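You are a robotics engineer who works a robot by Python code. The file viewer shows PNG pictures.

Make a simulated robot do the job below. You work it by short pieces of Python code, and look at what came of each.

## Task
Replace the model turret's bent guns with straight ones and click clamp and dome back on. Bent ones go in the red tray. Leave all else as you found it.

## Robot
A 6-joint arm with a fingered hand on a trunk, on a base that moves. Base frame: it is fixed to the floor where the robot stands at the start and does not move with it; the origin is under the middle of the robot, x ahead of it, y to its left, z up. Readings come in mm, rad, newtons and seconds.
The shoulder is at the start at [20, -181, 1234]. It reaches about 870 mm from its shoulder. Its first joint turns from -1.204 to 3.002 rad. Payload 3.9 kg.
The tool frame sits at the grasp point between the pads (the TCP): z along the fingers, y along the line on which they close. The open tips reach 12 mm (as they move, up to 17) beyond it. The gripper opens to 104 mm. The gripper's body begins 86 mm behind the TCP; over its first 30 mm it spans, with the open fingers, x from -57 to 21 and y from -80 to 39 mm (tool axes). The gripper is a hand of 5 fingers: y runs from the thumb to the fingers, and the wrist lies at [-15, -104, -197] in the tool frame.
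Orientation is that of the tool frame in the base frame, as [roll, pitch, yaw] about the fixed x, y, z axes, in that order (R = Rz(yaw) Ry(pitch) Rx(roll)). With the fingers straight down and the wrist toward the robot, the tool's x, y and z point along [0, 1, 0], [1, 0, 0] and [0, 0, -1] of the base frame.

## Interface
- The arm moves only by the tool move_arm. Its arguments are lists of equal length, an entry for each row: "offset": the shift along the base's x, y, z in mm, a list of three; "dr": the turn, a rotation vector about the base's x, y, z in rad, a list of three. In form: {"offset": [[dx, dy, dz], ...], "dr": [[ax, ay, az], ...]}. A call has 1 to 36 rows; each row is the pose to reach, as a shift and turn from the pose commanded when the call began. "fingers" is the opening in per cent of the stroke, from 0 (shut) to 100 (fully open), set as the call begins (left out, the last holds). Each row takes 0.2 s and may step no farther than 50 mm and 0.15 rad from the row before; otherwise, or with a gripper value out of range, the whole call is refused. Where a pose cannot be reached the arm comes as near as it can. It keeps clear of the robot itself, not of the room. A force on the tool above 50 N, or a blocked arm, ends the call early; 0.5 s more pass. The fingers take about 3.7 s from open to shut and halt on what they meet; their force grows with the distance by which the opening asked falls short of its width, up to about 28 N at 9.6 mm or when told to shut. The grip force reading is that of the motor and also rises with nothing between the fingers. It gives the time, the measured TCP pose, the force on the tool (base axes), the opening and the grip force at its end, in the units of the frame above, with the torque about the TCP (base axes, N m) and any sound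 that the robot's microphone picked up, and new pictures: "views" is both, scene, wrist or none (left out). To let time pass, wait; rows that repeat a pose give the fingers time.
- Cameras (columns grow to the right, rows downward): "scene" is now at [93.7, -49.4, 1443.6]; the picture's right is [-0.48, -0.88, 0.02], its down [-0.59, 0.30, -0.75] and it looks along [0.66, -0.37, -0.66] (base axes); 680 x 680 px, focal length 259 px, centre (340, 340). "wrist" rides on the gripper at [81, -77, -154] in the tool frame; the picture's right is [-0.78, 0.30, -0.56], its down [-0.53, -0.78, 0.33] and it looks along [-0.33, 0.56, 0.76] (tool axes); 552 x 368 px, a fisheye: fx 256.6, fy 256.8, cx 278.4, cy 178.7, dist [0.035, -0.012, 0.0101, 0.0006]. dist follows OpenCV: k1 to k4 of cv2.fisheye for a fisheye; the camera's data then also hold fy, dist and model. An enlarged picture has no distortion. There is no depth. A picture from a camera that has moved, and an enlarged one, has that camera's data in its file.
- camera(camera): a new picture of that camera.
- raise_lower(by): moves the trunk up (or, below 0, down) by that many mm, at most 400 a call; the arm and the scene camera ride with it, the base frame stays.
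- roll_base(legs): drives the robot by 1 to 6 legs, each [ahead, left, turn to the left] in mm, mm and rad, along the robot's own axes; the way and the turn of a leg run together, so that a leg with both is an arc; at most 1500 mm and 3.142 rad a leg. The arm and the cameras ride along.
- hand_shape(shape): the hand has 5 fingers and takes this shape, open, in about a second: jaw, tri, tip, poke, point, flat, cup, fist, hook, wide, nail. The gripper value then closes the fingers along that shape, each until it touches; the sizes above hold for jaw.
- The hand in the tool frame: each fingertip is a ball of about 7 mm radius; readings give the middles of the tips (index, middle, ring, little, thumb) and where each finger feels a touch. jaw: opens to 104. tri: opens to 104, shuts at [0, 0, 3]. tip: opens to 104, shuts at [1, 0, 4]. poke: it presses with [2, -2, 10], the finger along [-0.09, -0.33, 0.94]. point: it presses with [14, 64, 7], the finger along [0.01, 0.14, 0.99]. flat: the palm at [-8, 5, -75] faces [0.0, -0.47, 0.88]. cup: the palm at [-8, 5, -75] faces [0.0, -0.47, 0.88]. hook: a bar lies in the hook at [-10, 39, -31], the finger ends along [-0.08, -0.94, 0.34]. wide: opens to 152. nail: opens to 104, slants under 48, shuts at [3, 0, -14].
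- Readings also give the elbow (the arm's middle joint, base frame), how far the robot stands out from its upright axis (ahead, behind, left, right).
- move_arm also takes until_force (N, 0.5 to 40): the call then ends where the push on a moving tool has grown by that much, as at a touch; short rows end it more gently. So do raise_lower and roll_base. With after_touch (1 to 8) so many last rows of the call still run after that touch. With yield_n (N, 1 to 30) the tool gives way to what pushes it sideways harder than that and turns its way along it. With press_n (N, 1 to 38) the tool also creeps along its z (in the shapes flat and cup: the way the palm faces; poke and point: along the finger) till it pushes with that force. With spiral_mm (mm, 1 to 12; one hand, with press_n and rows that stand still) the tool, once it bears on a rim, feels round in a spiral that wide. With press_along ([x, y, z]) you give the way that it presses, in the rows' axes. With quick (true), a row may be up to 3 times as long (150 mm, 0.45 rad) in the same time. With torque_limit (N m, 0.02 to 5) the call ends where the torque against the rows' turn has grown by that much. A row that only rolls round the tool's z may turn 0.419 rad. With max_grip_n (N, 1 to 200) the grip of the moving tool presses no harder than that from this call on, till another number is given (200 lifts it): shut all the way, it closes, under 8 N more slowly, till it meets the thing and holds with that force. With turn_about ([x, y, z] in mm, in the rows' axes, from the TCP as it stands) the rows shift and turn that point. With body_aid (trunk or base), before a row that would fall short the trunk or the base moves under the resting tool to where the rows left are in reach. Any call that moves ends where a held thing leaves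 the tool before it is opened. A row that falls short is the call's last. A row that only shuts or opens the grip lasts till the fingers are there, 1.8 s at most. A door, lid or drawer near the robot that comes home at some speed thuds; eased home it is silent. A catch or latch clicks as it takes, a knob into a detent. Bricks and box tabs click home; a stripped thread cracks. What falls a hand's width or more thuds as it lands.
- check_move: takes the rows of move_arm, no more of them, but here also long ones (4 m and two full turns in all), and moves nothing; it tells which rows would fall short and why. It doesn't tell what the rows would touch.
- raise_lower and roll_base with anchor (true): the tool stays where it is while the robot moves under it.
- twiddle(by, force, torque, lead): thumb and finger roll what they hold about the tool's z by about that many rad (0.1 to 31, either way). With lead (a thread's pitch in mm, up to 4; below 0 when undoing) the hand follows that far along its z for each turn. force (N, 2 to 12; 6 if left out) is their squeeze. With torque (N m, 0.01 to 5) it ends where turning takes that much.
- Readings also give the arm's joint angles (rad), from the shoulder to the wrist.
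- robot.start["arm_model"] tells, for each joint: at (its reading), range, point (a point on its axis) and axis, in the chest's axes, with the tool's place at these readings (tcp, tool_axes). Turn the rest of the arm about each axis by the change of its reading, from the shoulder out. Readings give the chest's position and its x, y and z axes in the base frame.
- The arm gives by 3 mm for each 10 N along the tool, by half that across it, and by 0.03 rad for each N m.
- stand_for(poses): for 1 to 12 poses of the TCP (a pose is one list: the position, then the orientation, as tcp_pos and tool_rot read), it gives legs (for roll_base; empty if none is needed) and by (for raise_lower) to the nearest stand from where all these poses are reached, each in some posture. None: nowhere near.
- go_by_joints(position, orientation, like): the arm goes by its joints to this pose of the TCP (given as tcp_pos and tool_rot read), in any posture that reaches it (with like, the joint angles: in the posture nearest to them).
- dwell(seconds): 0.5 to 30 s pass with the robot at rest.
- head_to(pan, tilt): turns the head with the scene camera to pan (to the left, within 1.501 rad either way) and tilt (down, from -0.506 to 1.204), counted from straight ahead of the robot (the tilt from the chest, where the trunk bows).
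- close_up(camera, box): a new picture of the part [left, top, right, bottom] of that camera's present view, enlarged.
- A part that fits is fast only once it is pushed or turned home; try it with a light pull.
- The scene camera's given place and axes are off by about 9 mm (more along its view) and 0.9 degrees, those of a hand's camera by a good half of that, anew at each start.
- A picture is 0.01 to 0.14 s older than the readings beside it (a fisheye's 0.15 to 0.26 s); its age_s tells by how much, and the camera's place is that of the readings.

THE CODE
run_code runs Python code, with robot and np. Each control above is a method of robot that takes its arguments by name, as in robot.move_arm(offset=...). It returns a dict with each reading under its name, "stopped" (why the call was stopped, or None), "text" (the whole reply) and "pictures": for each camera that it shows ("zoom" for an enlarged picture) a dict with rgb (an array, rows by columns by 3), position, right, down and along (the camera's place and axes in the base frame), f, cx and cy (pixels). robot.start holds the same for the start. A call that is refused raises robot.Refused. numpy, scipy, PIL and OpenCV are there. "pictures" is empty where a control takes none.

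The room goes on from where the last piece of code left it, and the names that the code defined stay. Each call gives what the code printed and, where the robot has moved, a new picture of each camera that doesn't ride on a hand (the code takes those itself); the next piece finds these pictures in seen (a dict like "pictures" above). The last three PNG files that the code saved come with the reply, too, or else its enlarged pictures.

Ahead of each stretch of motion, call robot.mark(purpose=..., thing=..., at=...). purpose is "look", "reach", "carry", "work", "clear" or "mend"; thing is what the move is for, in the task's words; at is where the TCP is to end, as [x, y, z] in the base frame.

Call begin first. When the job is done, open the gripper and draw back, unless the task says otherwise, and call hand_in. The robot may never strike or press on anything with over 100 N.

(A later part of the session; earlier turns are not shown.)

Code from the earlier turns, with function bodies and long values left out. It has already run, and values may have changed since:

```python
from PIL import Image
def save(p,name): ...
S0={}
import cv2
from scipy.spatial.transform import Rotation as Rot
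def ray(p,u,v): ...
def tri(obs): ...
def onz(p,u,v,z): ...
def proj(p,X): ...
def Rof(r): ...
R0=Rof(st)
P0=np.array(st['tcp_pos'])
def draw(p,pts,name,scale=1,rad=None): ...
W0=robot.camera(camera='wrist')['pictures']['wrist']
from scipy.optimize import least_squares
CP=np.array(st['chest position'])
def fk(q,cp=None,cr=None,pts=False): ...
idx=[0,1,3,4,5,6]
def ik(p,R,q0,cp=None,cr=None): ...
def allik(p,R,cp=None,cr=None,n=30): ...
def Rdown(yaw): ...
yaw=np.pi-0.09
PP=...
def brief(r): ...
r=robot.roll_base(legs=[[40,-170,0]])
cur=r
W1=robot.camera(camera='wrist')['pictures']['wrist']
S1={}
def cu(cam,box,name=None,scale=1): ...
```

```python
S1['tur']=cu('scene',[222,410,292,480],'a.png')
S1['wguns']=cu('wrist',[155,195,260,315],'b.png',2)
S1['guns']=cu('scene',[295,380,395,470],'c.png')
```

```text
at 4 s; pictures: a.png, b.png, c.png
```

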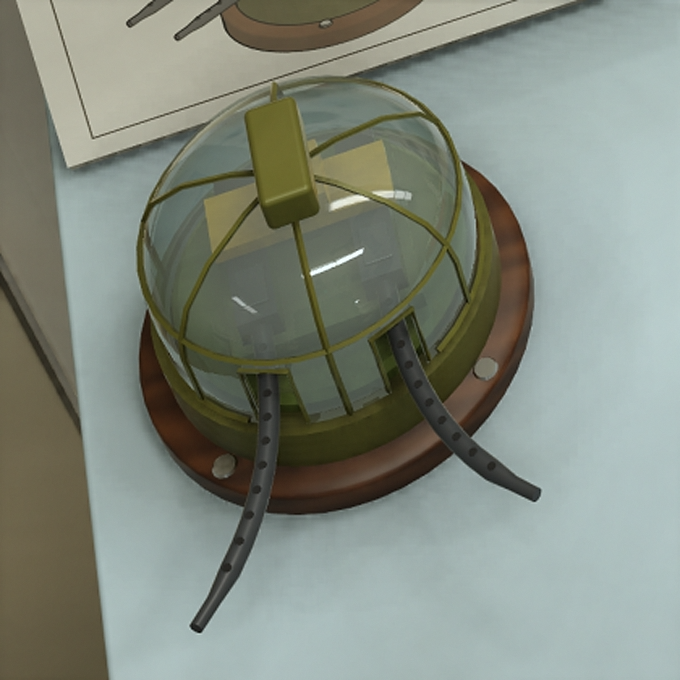

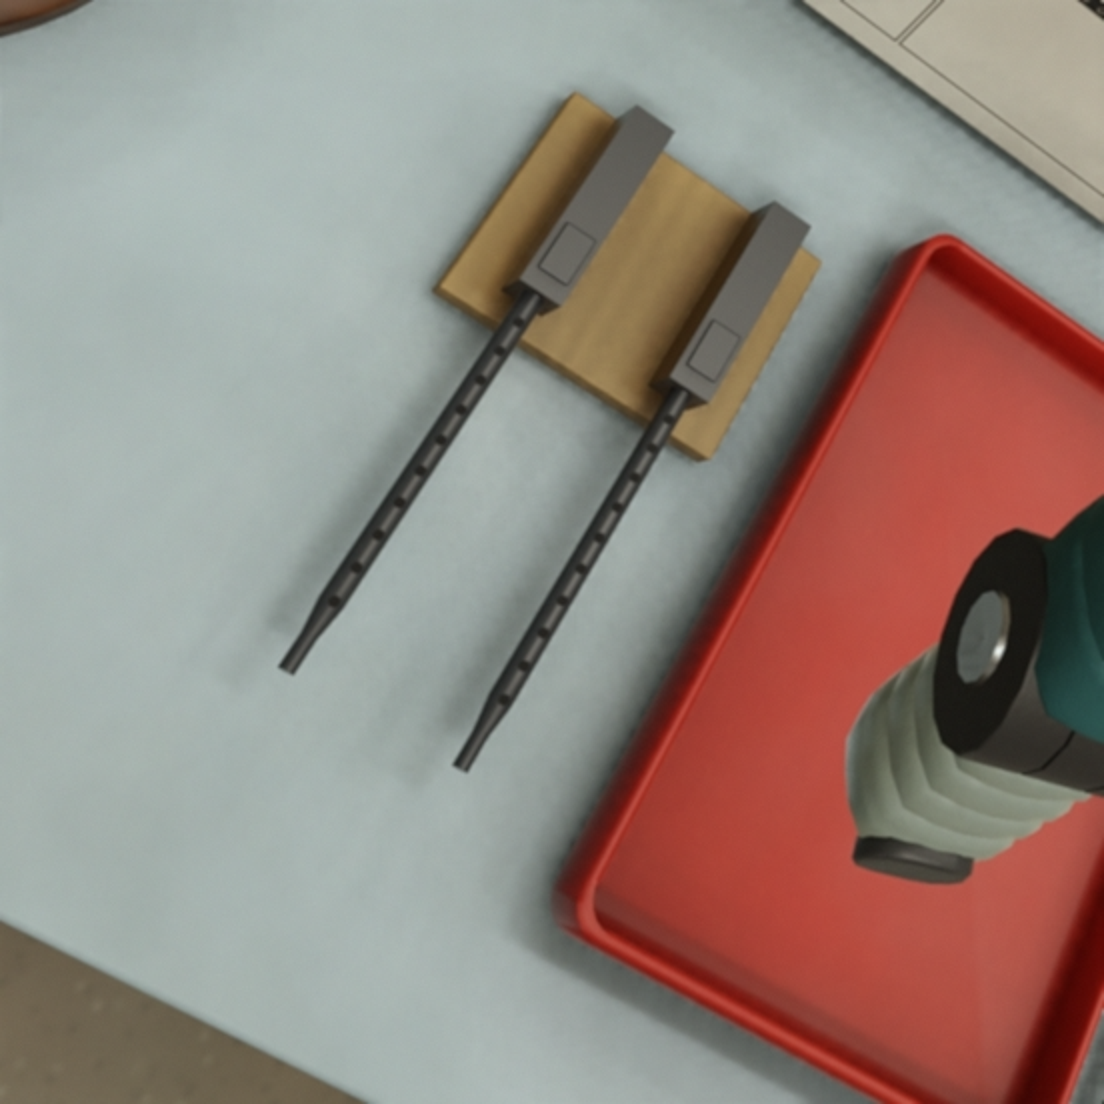

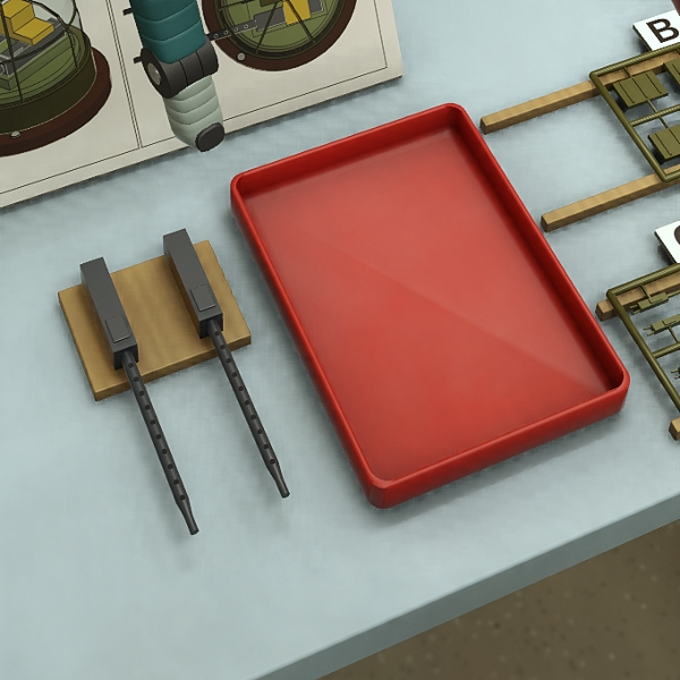

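```python
F={'tipL':[(252,643),(48,355),(196,629),(172,634)],'tipR':[(603,524),(276,506),(538,495),(586,876)],'s1':[(217,526),(131,250),(223,464),(484,510)],'s2':[(491,436),(292,363),(486,367),(761,685)],
'ribF':[(354,384),(262,286),(327,351),(607,553)],'holeL':[(275,588),(97,339),(226,567),(272,617)],'holeR':[(549,496),(271,460),(490,465),(590,805)],'hBL':[(251,124),(370,116),(245,104),(785,301)],'hBR':[(303,115),(397,136),(295,95),(834,335)]}
for n,v in F.items():
    print(n,'wrist',tri([(S0['wtur'],*v[1]),(S1['wtur'],v[3][0]/2,v[3][1]/2)]),'scene',tri([(S0['tur'],*v[0]),(S1['tur'],*v[2])]))
```

```text
tipL wrist (array([ 480.862, -161.616,  833.638]), [0.4, 0.4]) scene (array([ 473.343, -141.251,  864.225]), [0.3, 0.3])
tipR wrist (array([ 473.205, -246.353,  832.102]), [0.1, 0.1]) scene (array([ 467.17 , -226.888,  860.766]), [0.5, 0.5])
s1 wrist (array([ 542.873, -173.282,  790.21 ]), [0.5, 0.5]) scene (array([ 538.178, -152.739,  820.692]), [0.0, 0.0])
s2 wrist (array([ 536.49 , -245.825,  790.433]), [0.3, 0.3]) scene (array([ 531.874, -225.863,  819.44 ]), [0.3, 0.3])
ribF wrist (array([ 533.15 , -209.366,  838.861]), [0.2, 0.2]) scene (array([ 527.444, -189.02 ,  868.396]), [0.0, 0.0])
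holeL wrist (array([ 491.677, -171.626,  834.581]), [0.1, 0.1]) scene (array([ 485.34 , -151.339,  863.435]), [0.1, 0.1])
holeR wrist (array([ 485.639, -238.436,  832.663]), [0.3, 0.3]) scene (array([ 479.277, -218.356,  862.931]), [0.1, 0.1])
hBL wrist (array([ 592.022, -208.551,  871.809]), [0.6, 0.6]) scene (array([ 587.37 , -189.148,  903.881]), [0.2, 0.2])
hBR wrist (array([ 591.657, -220.403,  871.32 ]), [0.4, 0.4]) scene (array([ 584.334, -201.928,  903.394]), [0.0, 0.0])
at 4 s; pictures: none, as the robot has not moved
```

```python
g=S1['wguns']
for n,uv,z in [('g1 BL',(637,105),800),('g1 BR',(675,131),800),('g1 FR',(560,307),800),('g1 FL',(519,281),800),('g2 BL',(775,202),800),('g2 BR',(811,228),800),('g2 FR',(707,403),800),('g2 FL',(668,378),800),('g1 tip',(287,669),793),('g2 tip',(461,767),793),('blkBL',(575,93),786),('blkFL',(438,287),786),('blkFR',(709,458),786),('blkBR',(821,262),786),('trayBL',(940,235),796),('trayFL',(578,935),796)]:
    print(n,onz(g,uv[0]/2,uv[1]/2,z))
for n,uv,z in [('trayFR',(524,660),796),('tabFL',(79,428),780),('tabF',(440,685),780),('sheetL',(263,231),780),('sheetR',(575,473),780)]:
    print(n,onz(W1,uv[0]/2,uv[1]/2,z))
print('sheet top-left',tri([(W0,678/2,17/2),(S0['tab'],-24,108)]))
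CP=np.array(cur['chest position']);CR=np.array(cur['chest axes']).T
for p in [[560,-213,960],[575,-213,870],[575,-195,830],[560,-400,800],[560,-490,800],[470,-280,850],[620,-300,800]]:
    q,e=ik(np.array(p,float),Rdown(yaw),[0.7,0.33,0,1.1,-2.2,1.8,1.6]);print(p,q[idx].round(2),round(e,1))
qa=np.array(cur['joint angles']);qb,e=ik(np.array([540,-230,980.]),Rdown(yaw),[0.7,0.33,0,1.1,-2.2,1.8,1.6]);print(qb,e)
body=np.array([[6,59,3],[-43,57,-19],[0,-60,2],[81,-77,-154],[24,74,-30],[-58,74,-30]])
for s in np.linspace(0,1,11):
    p,R=fk(qa+(qb-qa)*s);B=body@R.T+p;print(round(s,1),p.round(),B.min(0).round(),B.max(0).round())
```

```text
g1 BL [ 585.695 -372.803  800.   ]
g1 BR [ 584.779 -383.489  800.   ]
g1 FR [ 536.742 -378.853  800.   ]
g1 FL [ 537.606 -368.282  800.   ]
g2 BL [ 581.754 -412.586  800.   ]
g2 BR [ 580.543 -423.359  800.   ]
g2 FR [ 532.997 -418.309  800.   ]
g2 FL [ 533.919 -407.69   800.   ]
g1 tip [ 452.698 -365.942  793.   ]
g2 tip [ 448.933 -405.904  793.   ]
blkBL [ 586.255 -361.239  786.   ]
blkFL [ 532.352 -355.855  786.   ]
blkFR [ 526.08  -428.394  786.   ]
blkBR [ 579.631 -433.597  786.   ]
trayBL [ 597.07  -455.973  796.   ]
trayFL [ 429.615 -441.915  796.   ]
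trayFR [ 422.616 -560.628  796.   ]
tabFL [ 420.706 -125.56   780.   ]
tabF [ 374.265 -496.535  780.   ]
sheetL [ 667.365 -150.726  780.   ]
sheetR [ 628.021 -558.309  780.   ]
sheet top-left (array([ 972.586, -178.499,  993.217]), [6.9, 6.9])
[560, -213, 960] [ 0.66  0.04  1.21 -2.46  1.76  1.81] 0.0
[575, -213, 870] [ 0.66  0.03  0.91 -2.47  1.52  1.62] 0.0
[575, -195, 830] [ 0.67 -0.    0.75 -2.49  1.39  1.55] 0.0
[560, -400, 800] [ 0.71  0.33  0.5  -2.24  1.43  1.2 ] 0.0
[560, -490, 800] [ 0.93  0.45  0.03 -2.24  1.36  0.91] 8.8
[470, -280, 850] [ 0.3   0.2   1.39 -2.3   1.63  1.68] 0.0
[620, -300, 800] [ 0.99  0.15  0.04 -2.34  1.17  1.16] 14.1
[ 0.624  0.078  0.     1.339 -2.402  1.835  1.864] 2.807990252843335e-13
0.0 [ 489. -369. 1080.] [ 412. -427. 1077.] [ 563. -288. 1234.]
0.1 [ 506. -343. 1077.] [ 451. -430. 1068.] [ 584. -297. 1257.]
0.2 [ 528. -323. 1077.] [ 485. -417. 1045.] [ 594. -286. 1266.]
0.3 [ 550. -311. 1076.] [ 520. -387. 1020.] [ 592. -269. 1257.]
0.4 [ 571. -306. 1070.] [ 507. -407. 1006.] [ 579. -271. 1231.]
0.5 [ 586. -304. 1058.] [ 504. -435. 1003.] [ 607. -286. 1193.]
0.6 [ 593. -302. 1040.] [ 512. -444.  986.] [ 628. -253. 1154.]
0.7 [ 590. -295. 1020.] [ 505. -430.  978.] [ 628. -216. 1124.]
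0.8 [ 578. -281. 1000.] [ 474. -396.  973.] [ 610. -188. 1111.]
0.9 [ 560. -259.  986.] [ 454. -350.  974.] [ 584. -171. 1116.]
1.0 [ 540. -230.  980.] [ 452. -299.  977.] [ 604. -154. 1134.]
at 4 s; pictures: none, as the robot has not moved
```

```python
robot.mark(purpose='reach',thing='dome',at=[570,-213,868])
qb,e=ik(np.array([560,-213,990.]),Rdown(yaw),[0.7,0.33,0,1.1,-2.2,1.8,1.6])
cur=robot.go_by_joints(position=[560,-213,990],orientation=[np.pi,0,yaw],like=list(qb));print(cur['text'])
cur=robot.hand_shape(shape='tri');brief(cur)
def wr(name='a.png'):
    p=robot.camera(camera='wrist')['pictures']['wrist'];p['tcp']=np.array(cur['tcp_pos']);p['R']=Rof(cur);p['cam']='wrist'
    if name: Image.fromarray(p['rgb']).resize((1104,736),Image.BICUBIC).save(name)
    return p
W2=wr()
```

```text
time: 11.1
tcp_pos: [560.1, -212.7, 989.3]
tool_rot: [-3.138, 0.001, 3.054]
wrist_force: [-0.2, 0.4, -0.3]
wrist_torque: [-0.05, 0.01, -0.04]
finger_gap: 103.5
grasp_force: 0.0
shape: jaw
fingertips: [[6.0, 58.1, 3.2], [-10.9, 58.3, 3.7], [-28.3, 58.9, -0.2], [-42.9, 57.3, -19.1], [0.3, -58.8, 2.5]]
joint angles: [0.693, 0.033, 0.0, 1.265, -2.45, 1.826, 1.861]
elbow: [286.3, -358.7, 1067.5]
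trunk travel left (down, up): [-409.0, 49.0]
robot x, y, heading: [39.6, -165.5, 0.001]
stands out: [584.0, 307.0, 290.0, 290.0]
chest position: [13.7, -170.0, 1305.1]
chest axes: [[1.0, 0.0001, -0.0087], [-0.0001, 1.0, 0.0018], [0.0087, -0.0018, 1.0]]
head pan, tilt: [-0.496, 0.686]
{'stopped': None, 'time': 12.0, 'tcp_pos': [560.1, -213.0, 989.3], 'tool_rot': [-3.138, 0.001, 3.054], 'wrist_force': [-1.2, 0.5, 0.2], 'wrist_torque': [0.03, 0.05, 0.03], 'finger_gap': 102.2, 'grasp_force': 0.1}
   fingertips: [[8.7, 57.9, 2.9], [-8.7, 58.7, 3.6], [-24.0, -7.1, -50.6], [-36.9, -8.9, -55.5], [0.3, -58.8, 2.5]] | joint angles: [0.693, 0.033, 0.0, 1.265, -2.45, 1.826, 1.861]
at 12 s; pictures: scene, a.png
```

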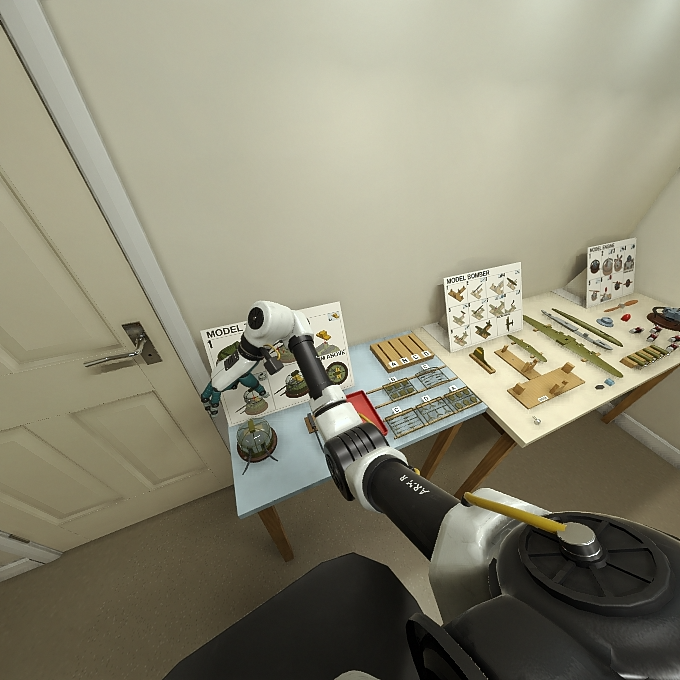

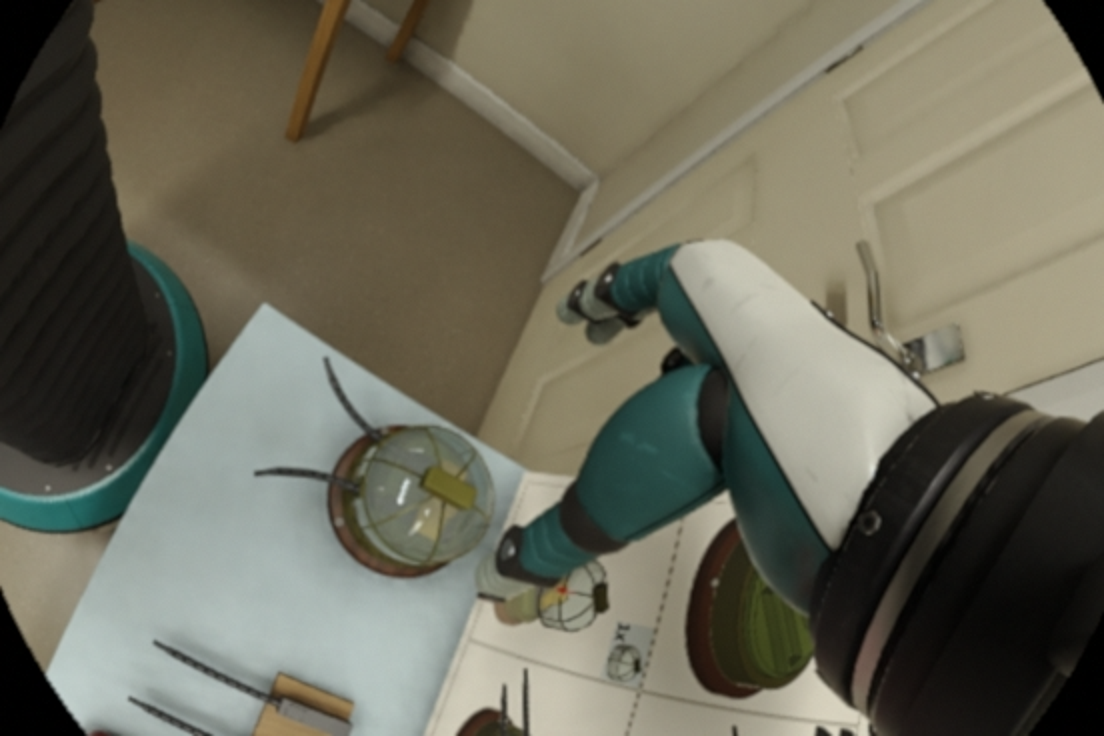

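```python
S2={}
S2['wtur']=cu('wrist',[120,165,252,297],'a.png',2)
S2['wguns']=cu('wrist',[55,290,190,368],'b.png',2)
S2['sheet']=cu('scene',[295,300,355,360],'c.png')
for p in (S2['wtur'],S2['wguns'],S1['wtur'],W2):
    print({k:v for k,v in p.items() if k not in('rgb','R')},p['rgb'].shape)
    print(p['R'].T@(p['position']-p['tcp']),p['R'].T@p['right'],p['R'].T@p['along'])
```

```text
{'position': array([ 471.2, -281.6, 1144.4]), 'right': array([0.797, 0.23 , 0.558]), 'down': array([ 0.467, -0.821, -0.329]), 'along': array([ 0.383,  0.523, -0.762]), 'f': 845.2, 'cx': 639.1, 'cy': 62.9, 'age_s': 0.179, 'tcp': array([ 560.1, -213. ,  989.3]), 'cam': 'wrist'} (552, 552, 3)
[  82.403  -76.671 -154.908] [-0.775  0.296 -0.559] [-0.335  0.557  0.76 ]
{'position': array([ 471.2, -281.6, 1144.4]), 'right': array([0.797, 0.23 , 0.558]), 'down': array([ 0.467, -0.821, -0.329]), 'along': array([ 0.383,  0.523, -0.762]), 'f': 503.8, 'cx': 743.3, 'cy': -159.5, 'age_s': 0.179, 'tcp': array([ 560.1, -213. ,  989.3]), 'cam': 'wrist'} (552, 552, 3)
[  82.403  -76.671 -154.908] [-0.775  0.296 -0.559] [-0.335  0.557  0.76 ]
{'position': array([ 414. , -291.3, 1231.9]), 'right': array([ 0.298, -0.776,  0.556]), 'down': array([-0.777, -0.535, -0.331]), 'along': array([ 0.554, -0.333, -0.763]), 'f': 759.1, 'cx': 856.3, 'cy': 291.0, 'age_s': 0.188, 'tcp': array([ 491.3, -370.9, 1077.2]), 'cam': 'wrist'} (552, 552, 3)
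[  79.384  -77.61  -154.656] [-0.777  0.297 -0.555] [-0.332  0.556  0.762]
{'position': array([ 471.2, -281.6, 1144.4]), 'right': array([0.797, 0.23 , 0.558]), 'down': array([ 0.467, -0.821, -0.329]), 'along': array([ 0.383,  0.523, -0.762]), 'f': 256.6, 'cx': 278.4, 'cy': 178.7, 'fy': 256.8, 'dist': array([ 0.035, -0.012,  0.01 ,  0.001]), 'model': 'fisheye', 'age_s': 0.179, 'tcp': array([ 560.1, -213. ,  989.3]), 'cam': 'wrist'} (368, 552, 3)
[  82.403  -76.671 -154.908] [-0.775  0.296 -0.559] [-0.335  0.557  0.76 ]
at 12 s; pictures: a.png, b.png, c.png
```

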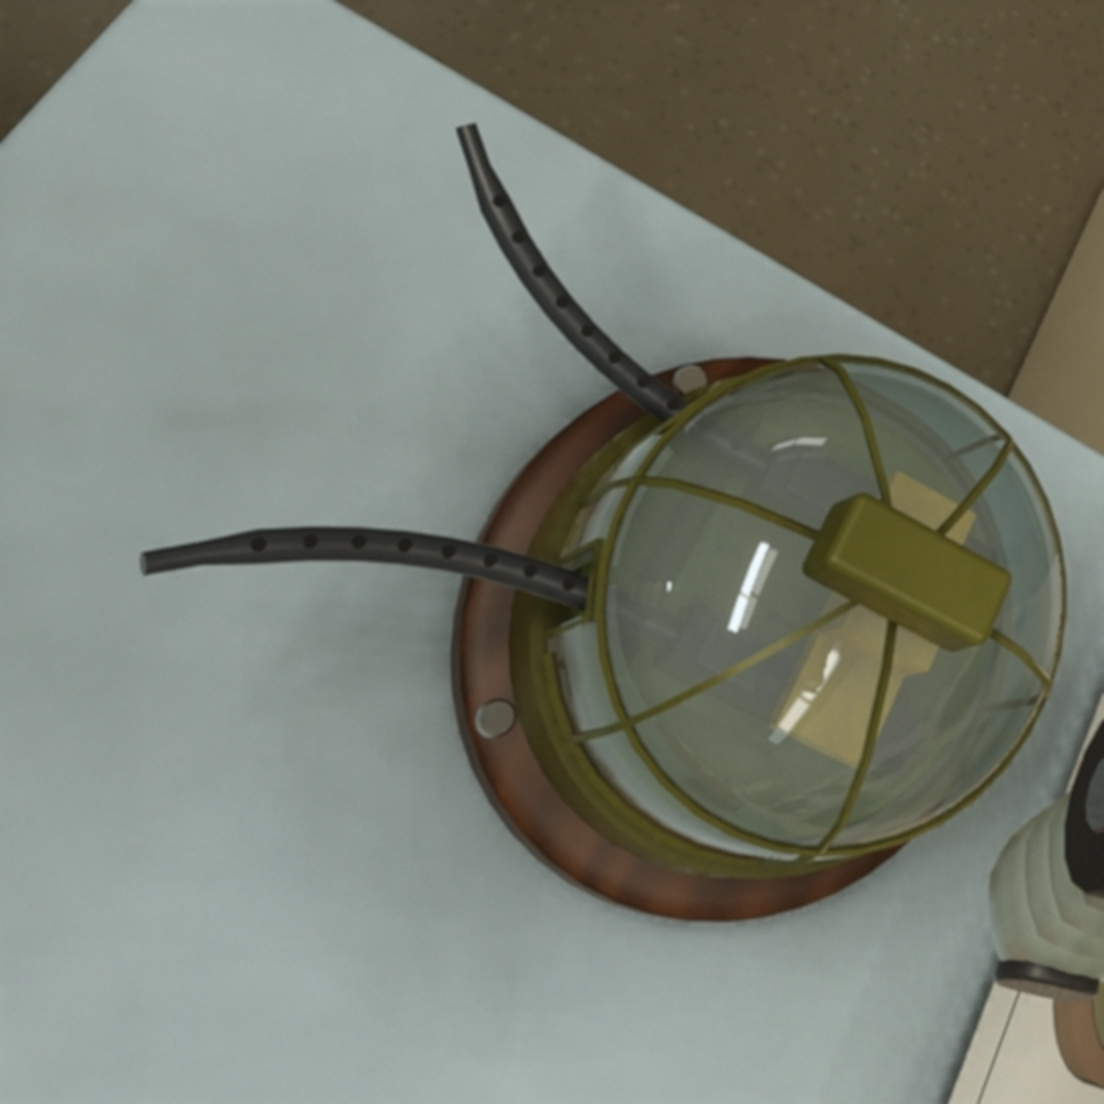

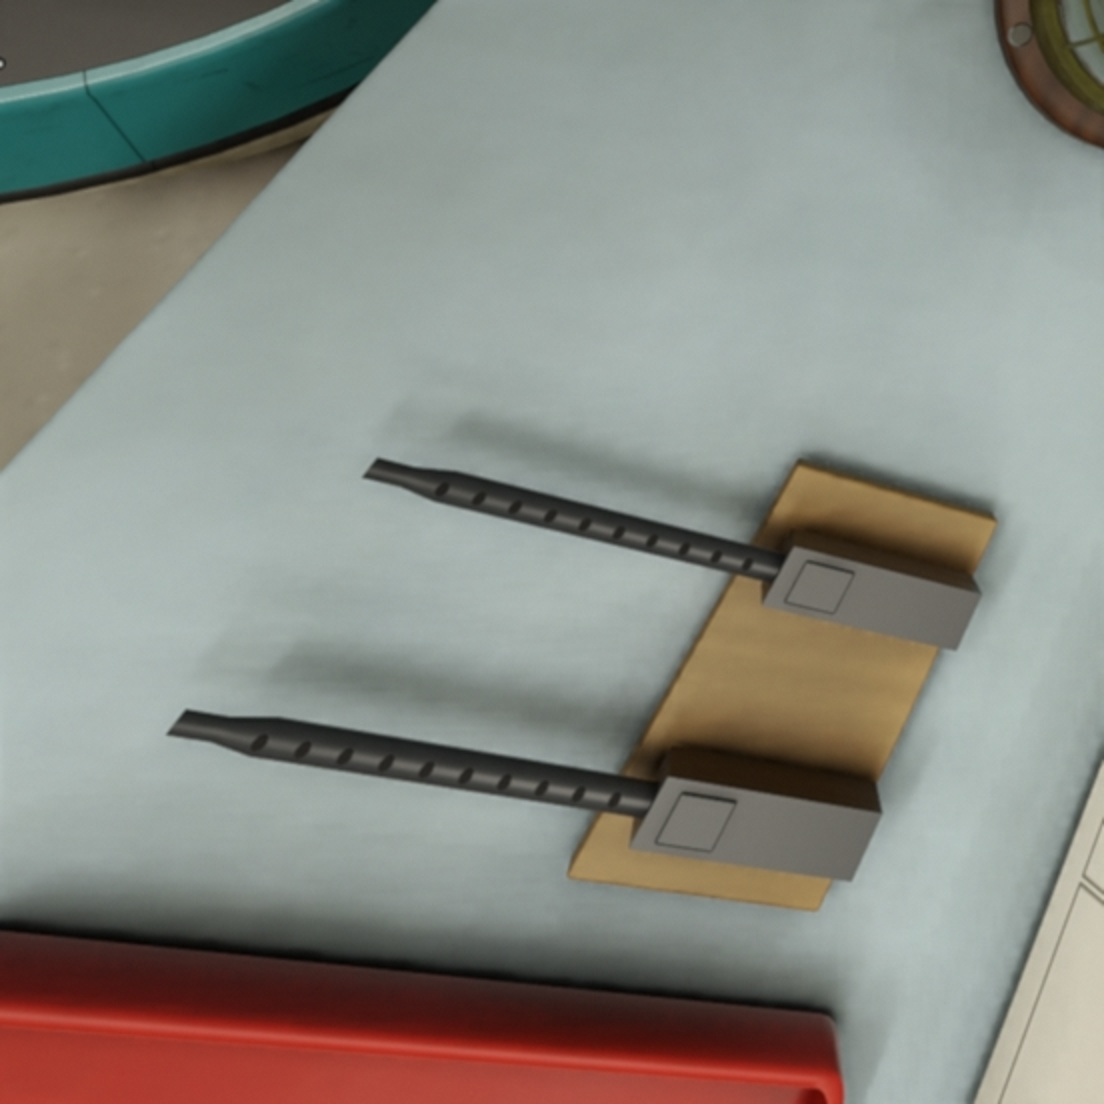

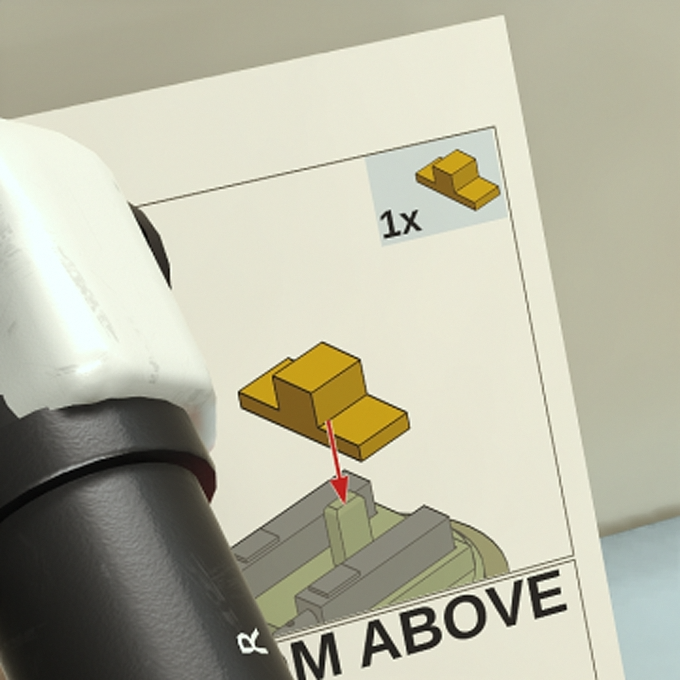

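```python
S0['wtur'].update(tcp=P0,R=R0,cam='wrist')
OBS=[]  # (name, viewid, pic, u, v)
def add(vid,p,d,s=2):
    for n,(u,v) in d.items(): OBS.append((n,vid,p,u/s,v/s))
add(0,S0['wtur'],{n:v[1] for n,v in F.items() if n[0:2]!='hB'},1)
add(1,S1['wtur'],{n:v[3] for n,v in F.items() if n[0:2]!='hB'})
add(1,S1['wtur'],{'ribFR':(811,586),'ribR':(941,481),'ribFL':(524,388),'ribL':(651,270)})
add(2,S2['wtur'],{'tipL':(466,126),'tipR':(144,563),'s1':(689,379),'s2':(494,719),'ribF':(640,481),'holeL':(498,201),'holeR':(259,544),'ribFR':(626,724),'ribR':(823,851),'ribFL':(828,360),'ribL':(1009,440)})
add(1,S1['wguns'],{'g1BL':(637,105),'g1BR':(675,131),'g1FR':(560,307),'g1FL':(519,281),'g2BL':(775,202),'g2BR':(811,228),'g2FR':(707,403),'g2FL':(668,378),'g1tip':(287,669),'g2tip':(461,767),'blkBL':(575,93),'blkFL':(438,287),'blkFR':(709,458),'blkBR':(821,262),'g1h':(335,601),'g2h':(504,700)})
add(2,S2['wguns'],{'g1BL':(980,592),'g1BR':(956,650),'g1FR':(762,603),'g1FL':(793,545),'g2BL':(881,812),'g2BR':(851,881),'g2FR':(630,847),'g2FL':(667,777),'g1tip':(371,468),'g2tip':(177,722),'blkBL':(997,521),'blkFL':(798,463),'blkFR':(568,877),'blkBR':(817,911),'g1h':(442,489),'g2h':(260,742)})
def camR(p): 
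    M=np.stack([p['right'],p['down'],p['along']],1);U,_,V=np.linalg.svd(M);return U@V
def corr(p,m,dv=None):
    q=dict(p);Rc=camR(p);pos=np.array(p['position'])+Rc@m[:3];Rc=Rc@Rot.from_rotvec(m[3:]).as_matrix()
    if dv is not None: pos=pos+dv[:3];Rc=Rot.from_rotvec(dv[3:]).as_matrix()@Rc
    q.update(position=pos,right=Rc[:,0],down=Rc[:,1],along=Rc[:,2]);return q
def BA(sp=0.7,sr=0.0015,verbose=True,loose=(0,)):
    global MNT,DV,X3
    names=sorted({o[0] for o in OBS if len({x[1] for x in OBS if x[0]==o[0]})>1});vids=sorted({o[1] for o in OBS})
    ob=[o for o in OBS if o[0] in names]
    X0=np.array([tri([(o[2],o[3],o[4]) for o in ob if o[0]==n])[0] for n in names])
    vi=np.array([vids.index(o[1]) for o in ob]);ni=np.array([names.index(o[0]) for o in ob])
    Rc=np.array([camR(o[2]) for o in ob]);Pc=np.array([o[2]['position'] for o in ob])
    dc=np.array([Rc[i].T@ray(o[2],o[3],o[4])[1] for i,o in enumerate(ob)])
    w=np.array([[1/(sp*(3 if v in loose else 1))]*3+[1/(sr*(2 if v in loose else 1))]*3 for v in vids])
    def f(x):
        m=x[:6];dv=x[6:6+6*len(vids)].reshape(-1,6);X=x[6+6*len(vids):].reshape(-1,3)
        pos=Pc+Rc@m[:3]+dv[vi,:3]
        d=Rot.from_rotvec(dv[vi,3:]).apply(np.einsum('nij,nj->ni',Rc,Rot.from_rotvec(m[3:]).apply(dc)))
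        e=X[ni]-pos;e/=np.linalg.norm(e,axis=1)[:,None]
        return np.r_[((e-d)/0.0007).ravel(),m[:3]/3.5,m[3:]/0.006,(dv*w).ravel()]
    x0=np.r_[np.zeros(6+6*len(vids)),X0.ravel()]
    s=least_squares(f,x0,x_scale='jac',loss='soft_l1',f_scale=2)
    MNT=s.x[:6];DV=dict(zip(vids,s.x[6:6+6*len(vids)].reshape(-1,6)));X3=dict(zip(names,s.x[6+6*len(vids):].reshape(-1,3)))
    C=np.linalg.inv(s.jac.T@s.jac);sd=np.sqrt(np.diag(C))
    res=np.linalg.norm(s.fun[:3*len(ob)].reshape(-1,3),axis=1)
    print('mount',MNT[:3],MNT[3:]*1000,'sd',sd[:3],sd[3:6]*1000,'rms',np.sqrt((res**2).mean()))
    for v in vids: print(' view',v,DV[v][:3].round(1),(DV[v][3:]*1000).round(1))
    if verbose:
        for i,n in enumerate(names): print(n,X3[n].round(1),sd[6+6*len(vids)+3*i:][:3].round(1),res[ni==i].round(1))
BA()
```

```text
mount [-1.57   6.268 -3.496] [-2.069  4.097 -3.052] sd [2.429 1.903 3.199] [3.977 3.149 4.744] rms 0.6421817288549886
 view 0 [-0.6  0.1  1.4] [-0.2 -0.3 -0. ]
 view 1 [-0.1  0.1 -0.2] [-0.1  0.2 -0.2]
 view 2 [ 0.1 -0.1  0. ] [ 0.1 -0.2  0.2]
blkBL [ 581.5 -365.9  778.5] [2.5 2.  7.7] [0.2 0.1]
blkBR [ 573.1 -438.1  783.5] [2.4 2.8 7.1] [0.7 0.5]
blkFL [ 525.5 -359.7  782.5] [1.6 1.7 6.7] [0.3 0.3]
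blkFR [ 519.2 -432.8  783.6] [1.8 2.5 6.7] [0.7 0.6]
g1BL [ 577.6 -375.7  800.2] [2.4 2.1 7.4] [1.3 1. ]
g1BR [ 577.2 -386.9  799.8] [2.4 2.2 7.1] [0.1 0.1]
g1FL [ 530.6 -371.9  797.4] [1.7 1.8 6.6] [0.5 0.4]
g1FR [ 529.6 -382.5  798. ] [1.7 1.9 6.5] [0.2 0.1]
g1h [ 458.7 -370.   798.2] [1.2 1.7 6.1] [0.5 0.4]
g1tip [ 444.8 -368.8  795.5] [1.2 1.6 6.1] [0.2 0.2]
g2BL [ 574.9 -416.5  797.8] [2.4 2.5 7. ] [0.5 0.4]
g2BR [ 574.1 -427.7  797.2] [2.4 2.6 6.9] [0.5 0.4]
g2FL [ 526.6 -411.4  799.3] [1.7 2.2 6.5] [0.7 0.5]
g2FR [ 525.9 -422.3  798.7] [1.8 2.4 6.5] [0.9 0.7]
g2h [ 454.9 -410.1  796.7] [1.4 2.1 6.1] [0.3 0.3]
g2tip [ 441.  -408.4  795.6] [1.4 2.  6.1] [0.5 0.4]
holeL [ 484.3 -174.9  833.6] [1.1 1.2 5.4] [1.  0.6 1.1]
holeR [ 478.  -241.6  833.3] [1.  0.9 5.5] [0.8 0.4 0.4]
ribF [ 525.7 -212.4  839.3] [1.3 1.1 5.4] [0.7 1.5 1.9]
ribFL [ 547.7 -179.3  842.5] [1.8 1.7 6.3] [0.6 0.4]
ribFR [ 539.5 -249.7  843.7] [1.7 1.1 6.5] [0.4 0.3]
ribL [ 582.  -183.4  855.2] [2.5 1.9 6.8] [0.4 0.3]
ribR [ 578.9 -258.   843.1] [2.6 1.3 7.4] [1.2 0.8]
s1 [ 535.3 -176.7  790. ] [1.4 1.3 5.8] [0.4 0.5 0.2]
s2 [ 528.7 -249.4  791.1] [1.3 1.1 5.8] [0.3 0.4 0.6]
tipL [ 473.4 -164.8  832.9] [1.1 1.2 5.4] [0.4 0.7 0.1]
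tipR [ 465.5 -249.5  833.1] [0.9 0.9 5.5] [1.  0.9 0.2]
at 12 s; pictures: none, as the robot has not moved
```

```python
def tipsw(r=None):
    r=cur if r is None else r
    return np.array(r['fingertips'])@Rof(r).T+np.array(r['tcp_pos'])
def drawc(p,pts,name,rad=7,scale=2,lines=None):
    im=cv2.resize(p['rgb'],None,fx=scale,fy=scale,interpolation=cv2.INTER_CUBIC).copy()
    for X in (np.atleast_2d(pts) if len(pts) else []):
        d=X-p['position'];d/=np.linalg.norm(d);u=np.cross(d,[0,0,1.]);u/=np.linalg.norm(u);v=np.cross(d,u)
        t=np.linspace(0,2*np.pi,60);C=X+rad*(np.outer(np.cos(t),u)+np.outer(np.sin(t),v))
        cv2.polylines(im,[np.round(proj(p,C)*scale*16).astype(np.int32)],True,(255,0,0),1,cv2.LINE_AA,4)
        cv2.circle(im,tuple(int(a) for a in np.round(proj(p,X)[0]*scale)),2,(255,0,0),-1)
    for L in (lines or []):
        cv2.polylines(im,[np.round(proj(p,L)*scale*16).astype(np.int32)],False,(0,255,255),1,cv2.LINE_AA,4)
    Image.fromarray(im).save(name)
S2['fing']=cu('wrist',[260,115,340,195]);S2['thumb']=cu('wrist',[215,245,295,325])
drawc(corr(S2['fing'],MNT),tipsw(),'a.png');drawc(corr(S2['thumb'],MNT),tipsw(),'b.png')
S2['hand']=cu('scene',[190,350,290,430],'c.png')
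```

```text
at 12 s; pictures: a.png, b.png, c.png
```

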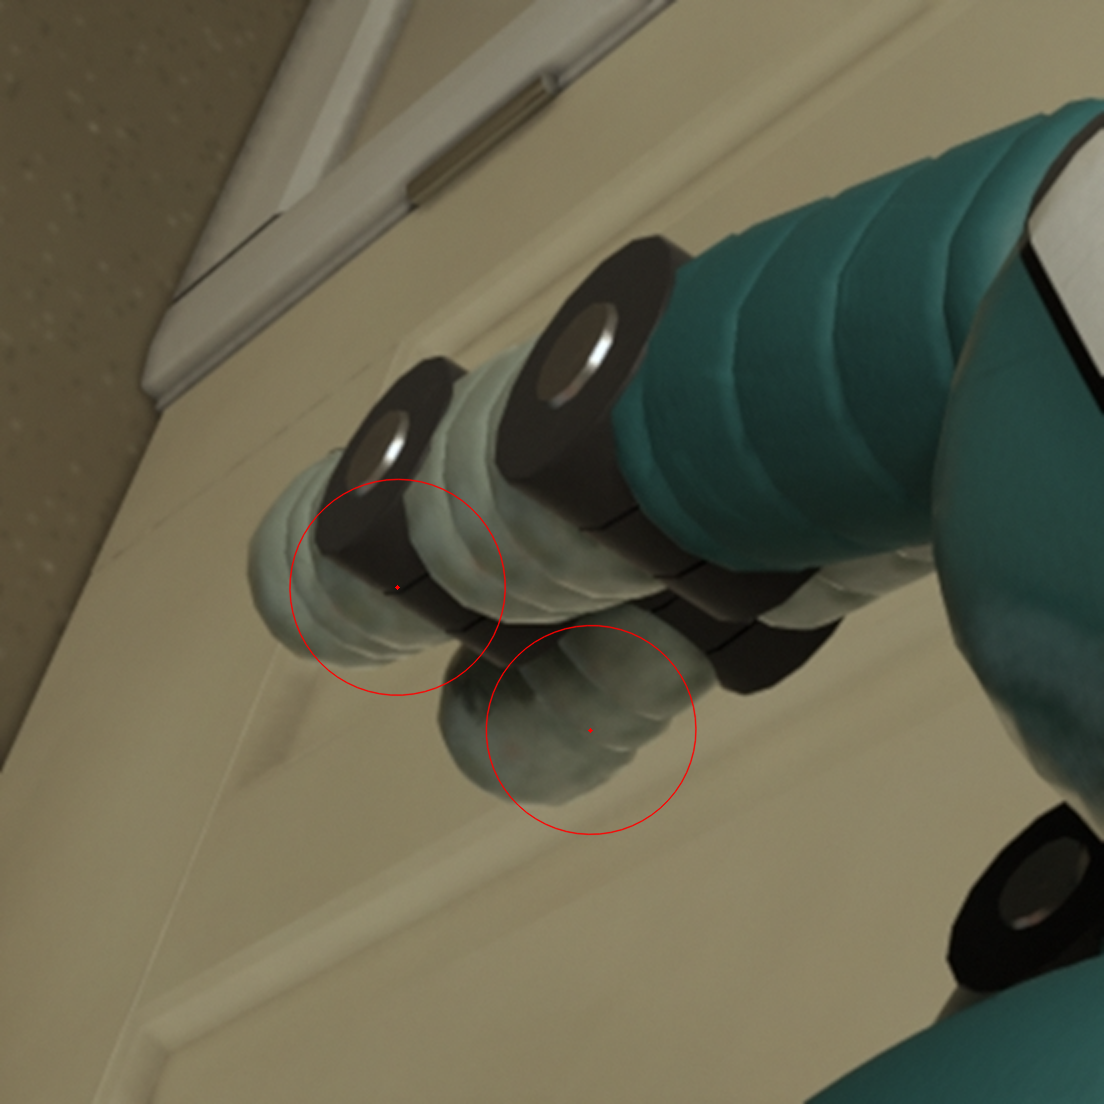

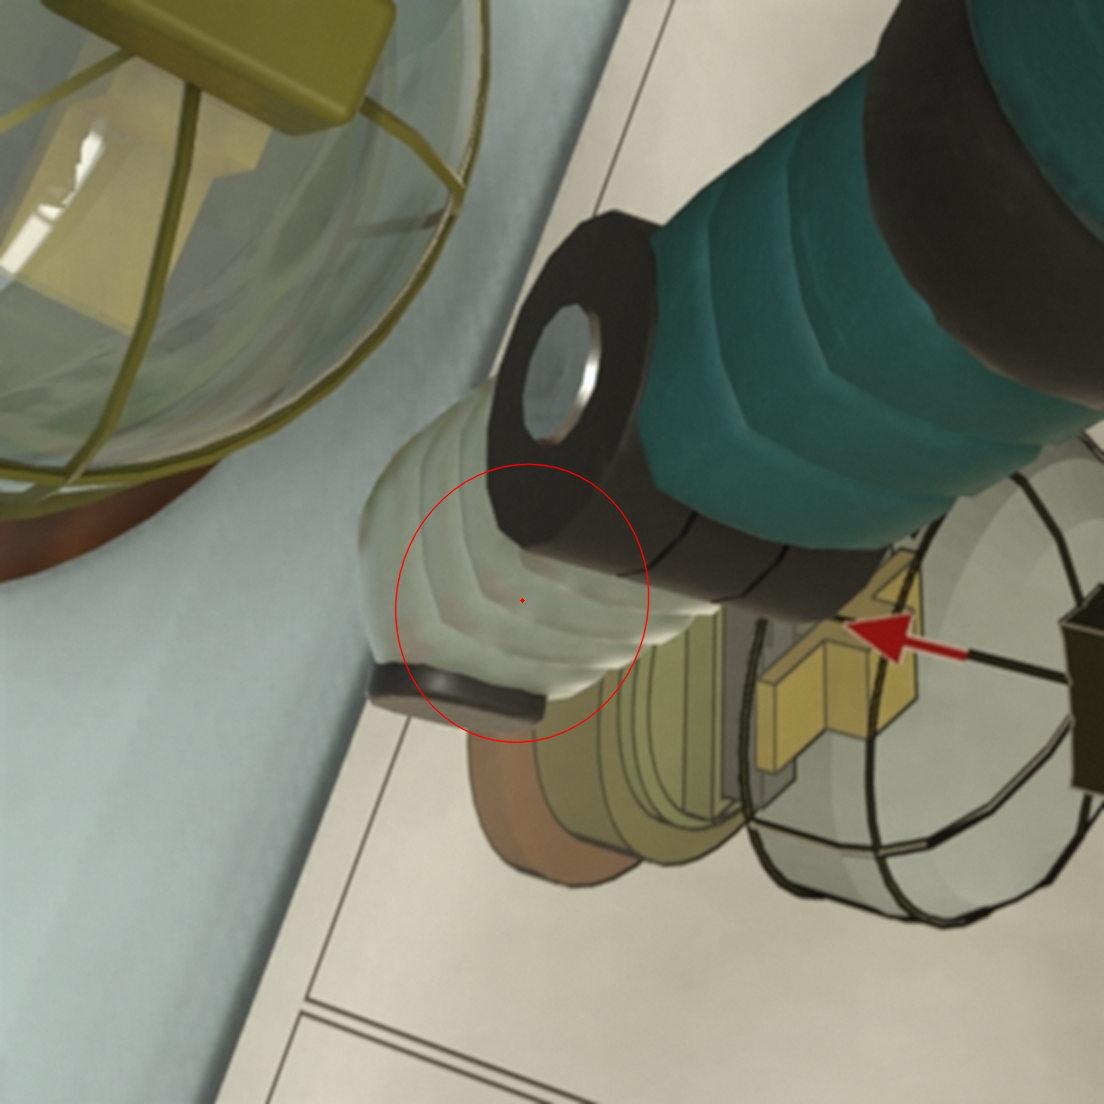

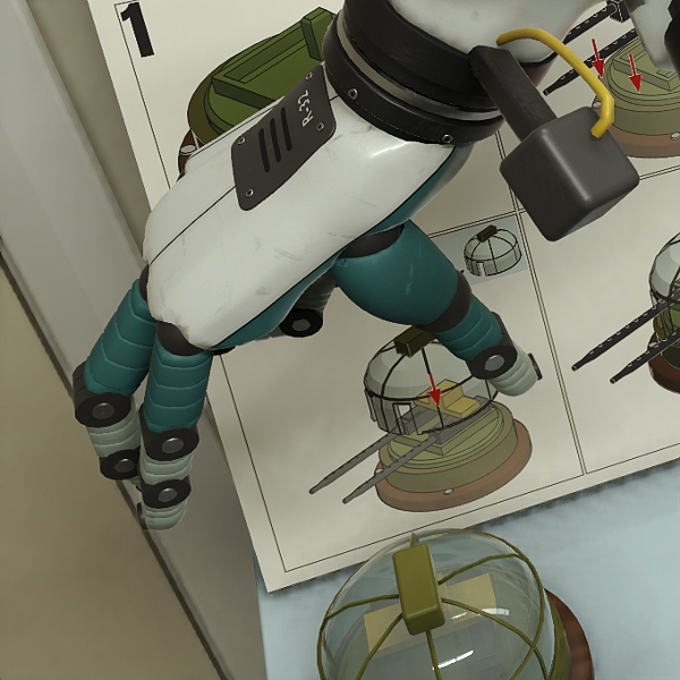

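```python
CT=np.array([81.,-77.,-154.])
Ms=[p['R'].T@camR(p) for p in (S0['wtur'],S1['wtur'],S2['wtur'])]
RCT=Rot.from_matrix(Ms).mean().as_matrix();print(RCT, [(Rot.from_matrix(M@RCT.T).as_rotvec()*1000).round(1) for M in Ms])
TOBS=[]  # (tool xyz, dir in cam, sigma mm)
def addtip(p,X,uv,s=2,sig=0.7): TOBS.append((np.array(X,float),camR(p).T@ray(p,uv[0]/s,uv[1]/s)[1],sig))
ft=cur['fingertips']
addtip(S2['fing'],ft[0],(350,562));addtip(S2['fing'],ft[1],(541,703));addtip(S2['thumb'],ft[4],(480,565))
def BA(sp=0.7,sr=0.0015,verbose=True,loose=(0,)):
    global MNT,DV,X3
    names=sorted({o[0] for o in OBS if len({x[1] for x in OBS if x[0]==o[0]})>1});vids=sorted({o[1] for o in OBS})
    ob=[o for o in OBS if o[0] in names]
    X0=np.array([tri([(o[2],o[3],o[4]) for o in ob if o[0]==n])[0] for n in names])
    vi=np.array([vids.index(o[1]) for o in ob]);ni=np.array([names.index(o[0]) for o in ob])
    Rc=np.array([camR(o[2]) for o in ob]);Pc=np.array([o[2]['position'] for o in ob])
    dc=np.array([Rc[i].T@ray(o[2],o[3],o[4])[1] for i,o in enumerate(ob)])
    w=np.array([[1/(sp*(3 if v in loose else 1))]*3+[1/(sr*(2 if v in loose else 1))]*3 for v in vids])
    TX=np.array([RCT.T@(t[0]-CT) for t in TOBS]);TD=np.array([t[1] for t in TOBS]);TS=np.array([t[2] for t in TOBS])
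    def f(x):
        m=x[:6];dv=x[6:6+6*len(vids)].reshape(-1,6);X=x[6+6*len(vids):].reshape(-1,3)
        pos=Pc+Rc@m[:3]+dv[vi,:3]
        d=Rot.from_rotvec(dv[vi,3:]).apply(np.einsum('nij,nj->ni',Rc,Rot.from_rotvec(m[3:]).apply(dc)))
        e=X[ni]-pos;e/=np.linalg.norm(e,axis=1)[:,None]
        te=np.cross(TX-m[:3],Rot.from_rotvec(m[3:]).apply(TD))/TS[:,None]
        return np.r_[((e-d)/0.0007).ravel(),te.ravel(),m[:3]/3.5,m[3:]/0.006,(dv*w).ravel()]
    x0=np.r_[np.zeros(6+6*len(vids)),X0.ravel()]
    s=least_squares(f,x0,x_scale='jac',loss='soft_l1',f_scale=2)
    MNT=s.x[:6];DV=dict(zip(vids,s.x[6:6+6*len(vids)].reshape(-1,6)));X3=dict(zip(names,s.x[6+6*len(vids):].reshape(-1,3)))
    C=np.linalg.inv(s.jac.T@s.jac);sd=np.sqrt(np.diag(C))
    res=np.linalg.norm(s.fun[:3*len(ob)].reshape(-1,3),axis=1)
    print('mount',MNT[:3],MNT[3:]*1000,'sd',sd[:3],sd[3:6]*1000,'rms',np.sqrt((res**2).mean()),'tips',np.linalg.norm(s.fun[3*len(ob):][:3*len(TOBS)].reshape(-1,3),axis=1))
    for v in vids: print(' view',v,DV[v][:3].round(1),(DV[v][3:]*1000).round(1))
    if verbose:
        for i,n in enumerate(names):
            if verbose is True or n.startswith(verbose): print(n,X3[n].round(1),sd[6+6*len(vids)+3*i:][:3].round(1),res[ni==i].round(1))
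BA(verbose=('s','rib','g1'))
cur=robot.raise_lower(by=-65);brief(cur)
W3=wr()
print(W3['R'].T@(W3['position']-W3['tcp']),Rot.from_matrix(W3['R'].T@camR(W3)@RCT.T).as_rotvec()*1000)
```

```text
[[-0.776 -0.536 -0.334]
 [ 0.297 -0.776  0.557]
 [-0.557  0.333  0.761]] [array([-0.4, -0.3,  0.1]), array([ 0.9,  2. , -0.2]), array([-0.5, -1.6,  0.1])]
mount [ 0.88   6.215 -6.027] [-3.373  5.133  0.79 ] sd [0.706 0.912 1.161] [3.669 2.8   3.405] rms 0.648315242154997 tips [0.332 0.556 0.209]
 view 0 [0.2 1.  1.3] [ 0.2 -0.6  0.1]
 view 1 [ 0.1  0.2 -0.1] [ 0.1 -0.  -0.1]
 view 2 [-0.2 -0.3 -0. ] [-0.1  0.1  0.2]
g1BL [ 577.8 -377.   802.5] [2.4 1.7 5.9] [1.3 1. ]
g1BR [ 577.4 -388.2  801.9] [2.3 1.8 5.6] [0.1 0.1]
g1FL [ 530.7 -373.1  799.4] [1.6 1.5 5. ] [0.5 0.4]
g1FR [ 529.7 -383.8  800. ] [1.6 1.6 4.9] [0.2 0.1]
g1h [ 458.6 -370.9  800.2] [1.1 1.4 4.3] [0.5 0.4]
g1tip [ 444.7 -369.6  797.5] [1.1 1.4 4.3] [0.2 0.1]
ribF [ 526.6 -213.   841.2] [1.1 1.  3.3] [0.7 1.5 2. ]
ribFL [ 548.9 -179.8  844.3] [1.6 1.6 4.5] [0.6 0.4]
ribFR [ 540.3 -250.5  845.3] [1.5 0.9 4.7] [0.4 0.3]
ribL [ 583.4 -184.   856.8] [2.2 1.9 5. ] [0.4 0.3]
ribR [ 579.8 -259.   845. ] [2.5 1.  5.8] [1.2 0.8]
s1 [ 536.3 -177.2  791.8] [1.2 1.3 3.8] [0.3 0.6 0.2]
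s2 [ 529.4 -250.1  792.8] [1.2 0.9 3.8] [0.4 0.5 0.7]
{'stopped': None, 'time': 13.4, 'tcp_pos': [558.7, -213.2, 927.3], 'tool_rot': [3.139, -0.004, 3.056], 'wrist_force': [0.8, 0.1, 0.0], 'wrist_torque': [0.0, 0.02, -0.05], 'finger_gap': 102.2, 'grasp_force': 0.0}
   fingertips: [[8.7, 57.9, 2.9], [-8.7, 58.7, 3.6], [-23.9, -8.0, -55.0], [-36.0, -8.3, -63.0], [-0.2, -60.1, 2.3]] | joint angles: [0.707, 0.035, 0.0, 1.304, -2.438, 1.847, 1.881]
[  80.455  -76.21  -152.978] [0.788 0.392 2.408]
at 13 s; pictures: scene, a.png
```

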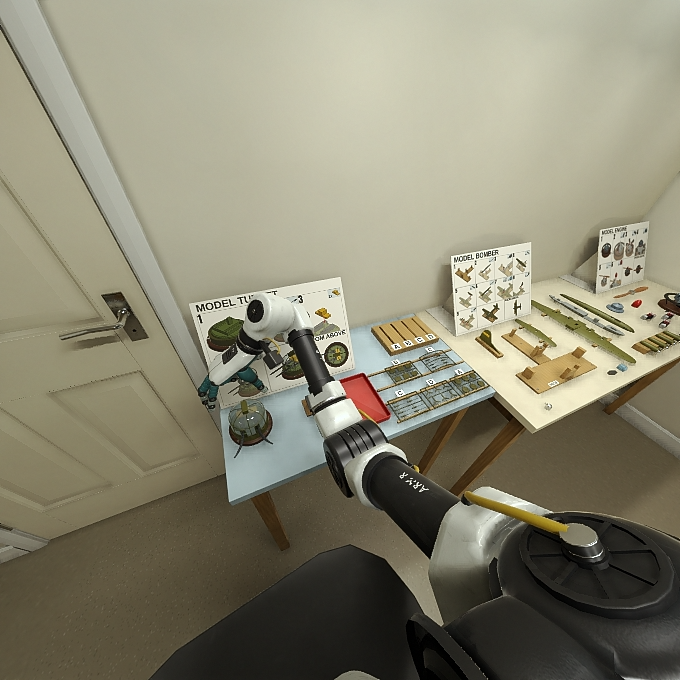

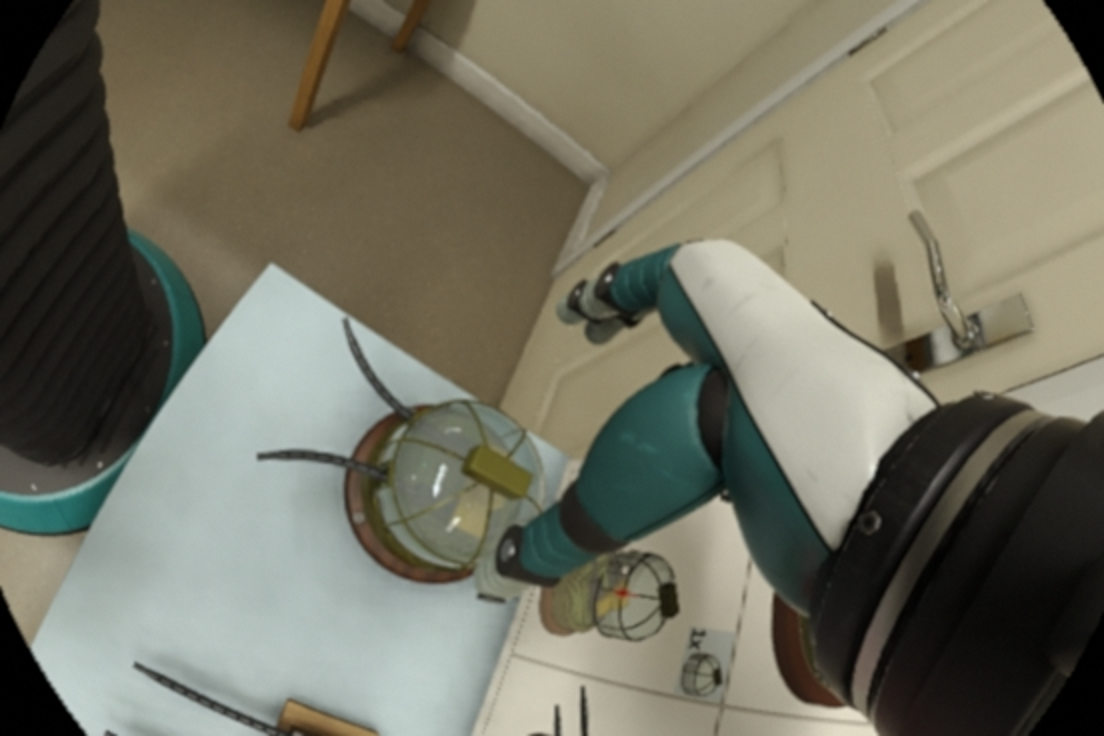

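```python
S3={}
S3['wtur']=cu('wrist',[122,150,282,305],'a.png',2)
S3['wh']=cu('wrist',[205,195,285,275],'b.png',2)
S3['tur']=cu('scene',[215,390,285,460],'c.png')
```

```text
at 13 s; pictures: a.png, b.png, c.png
```

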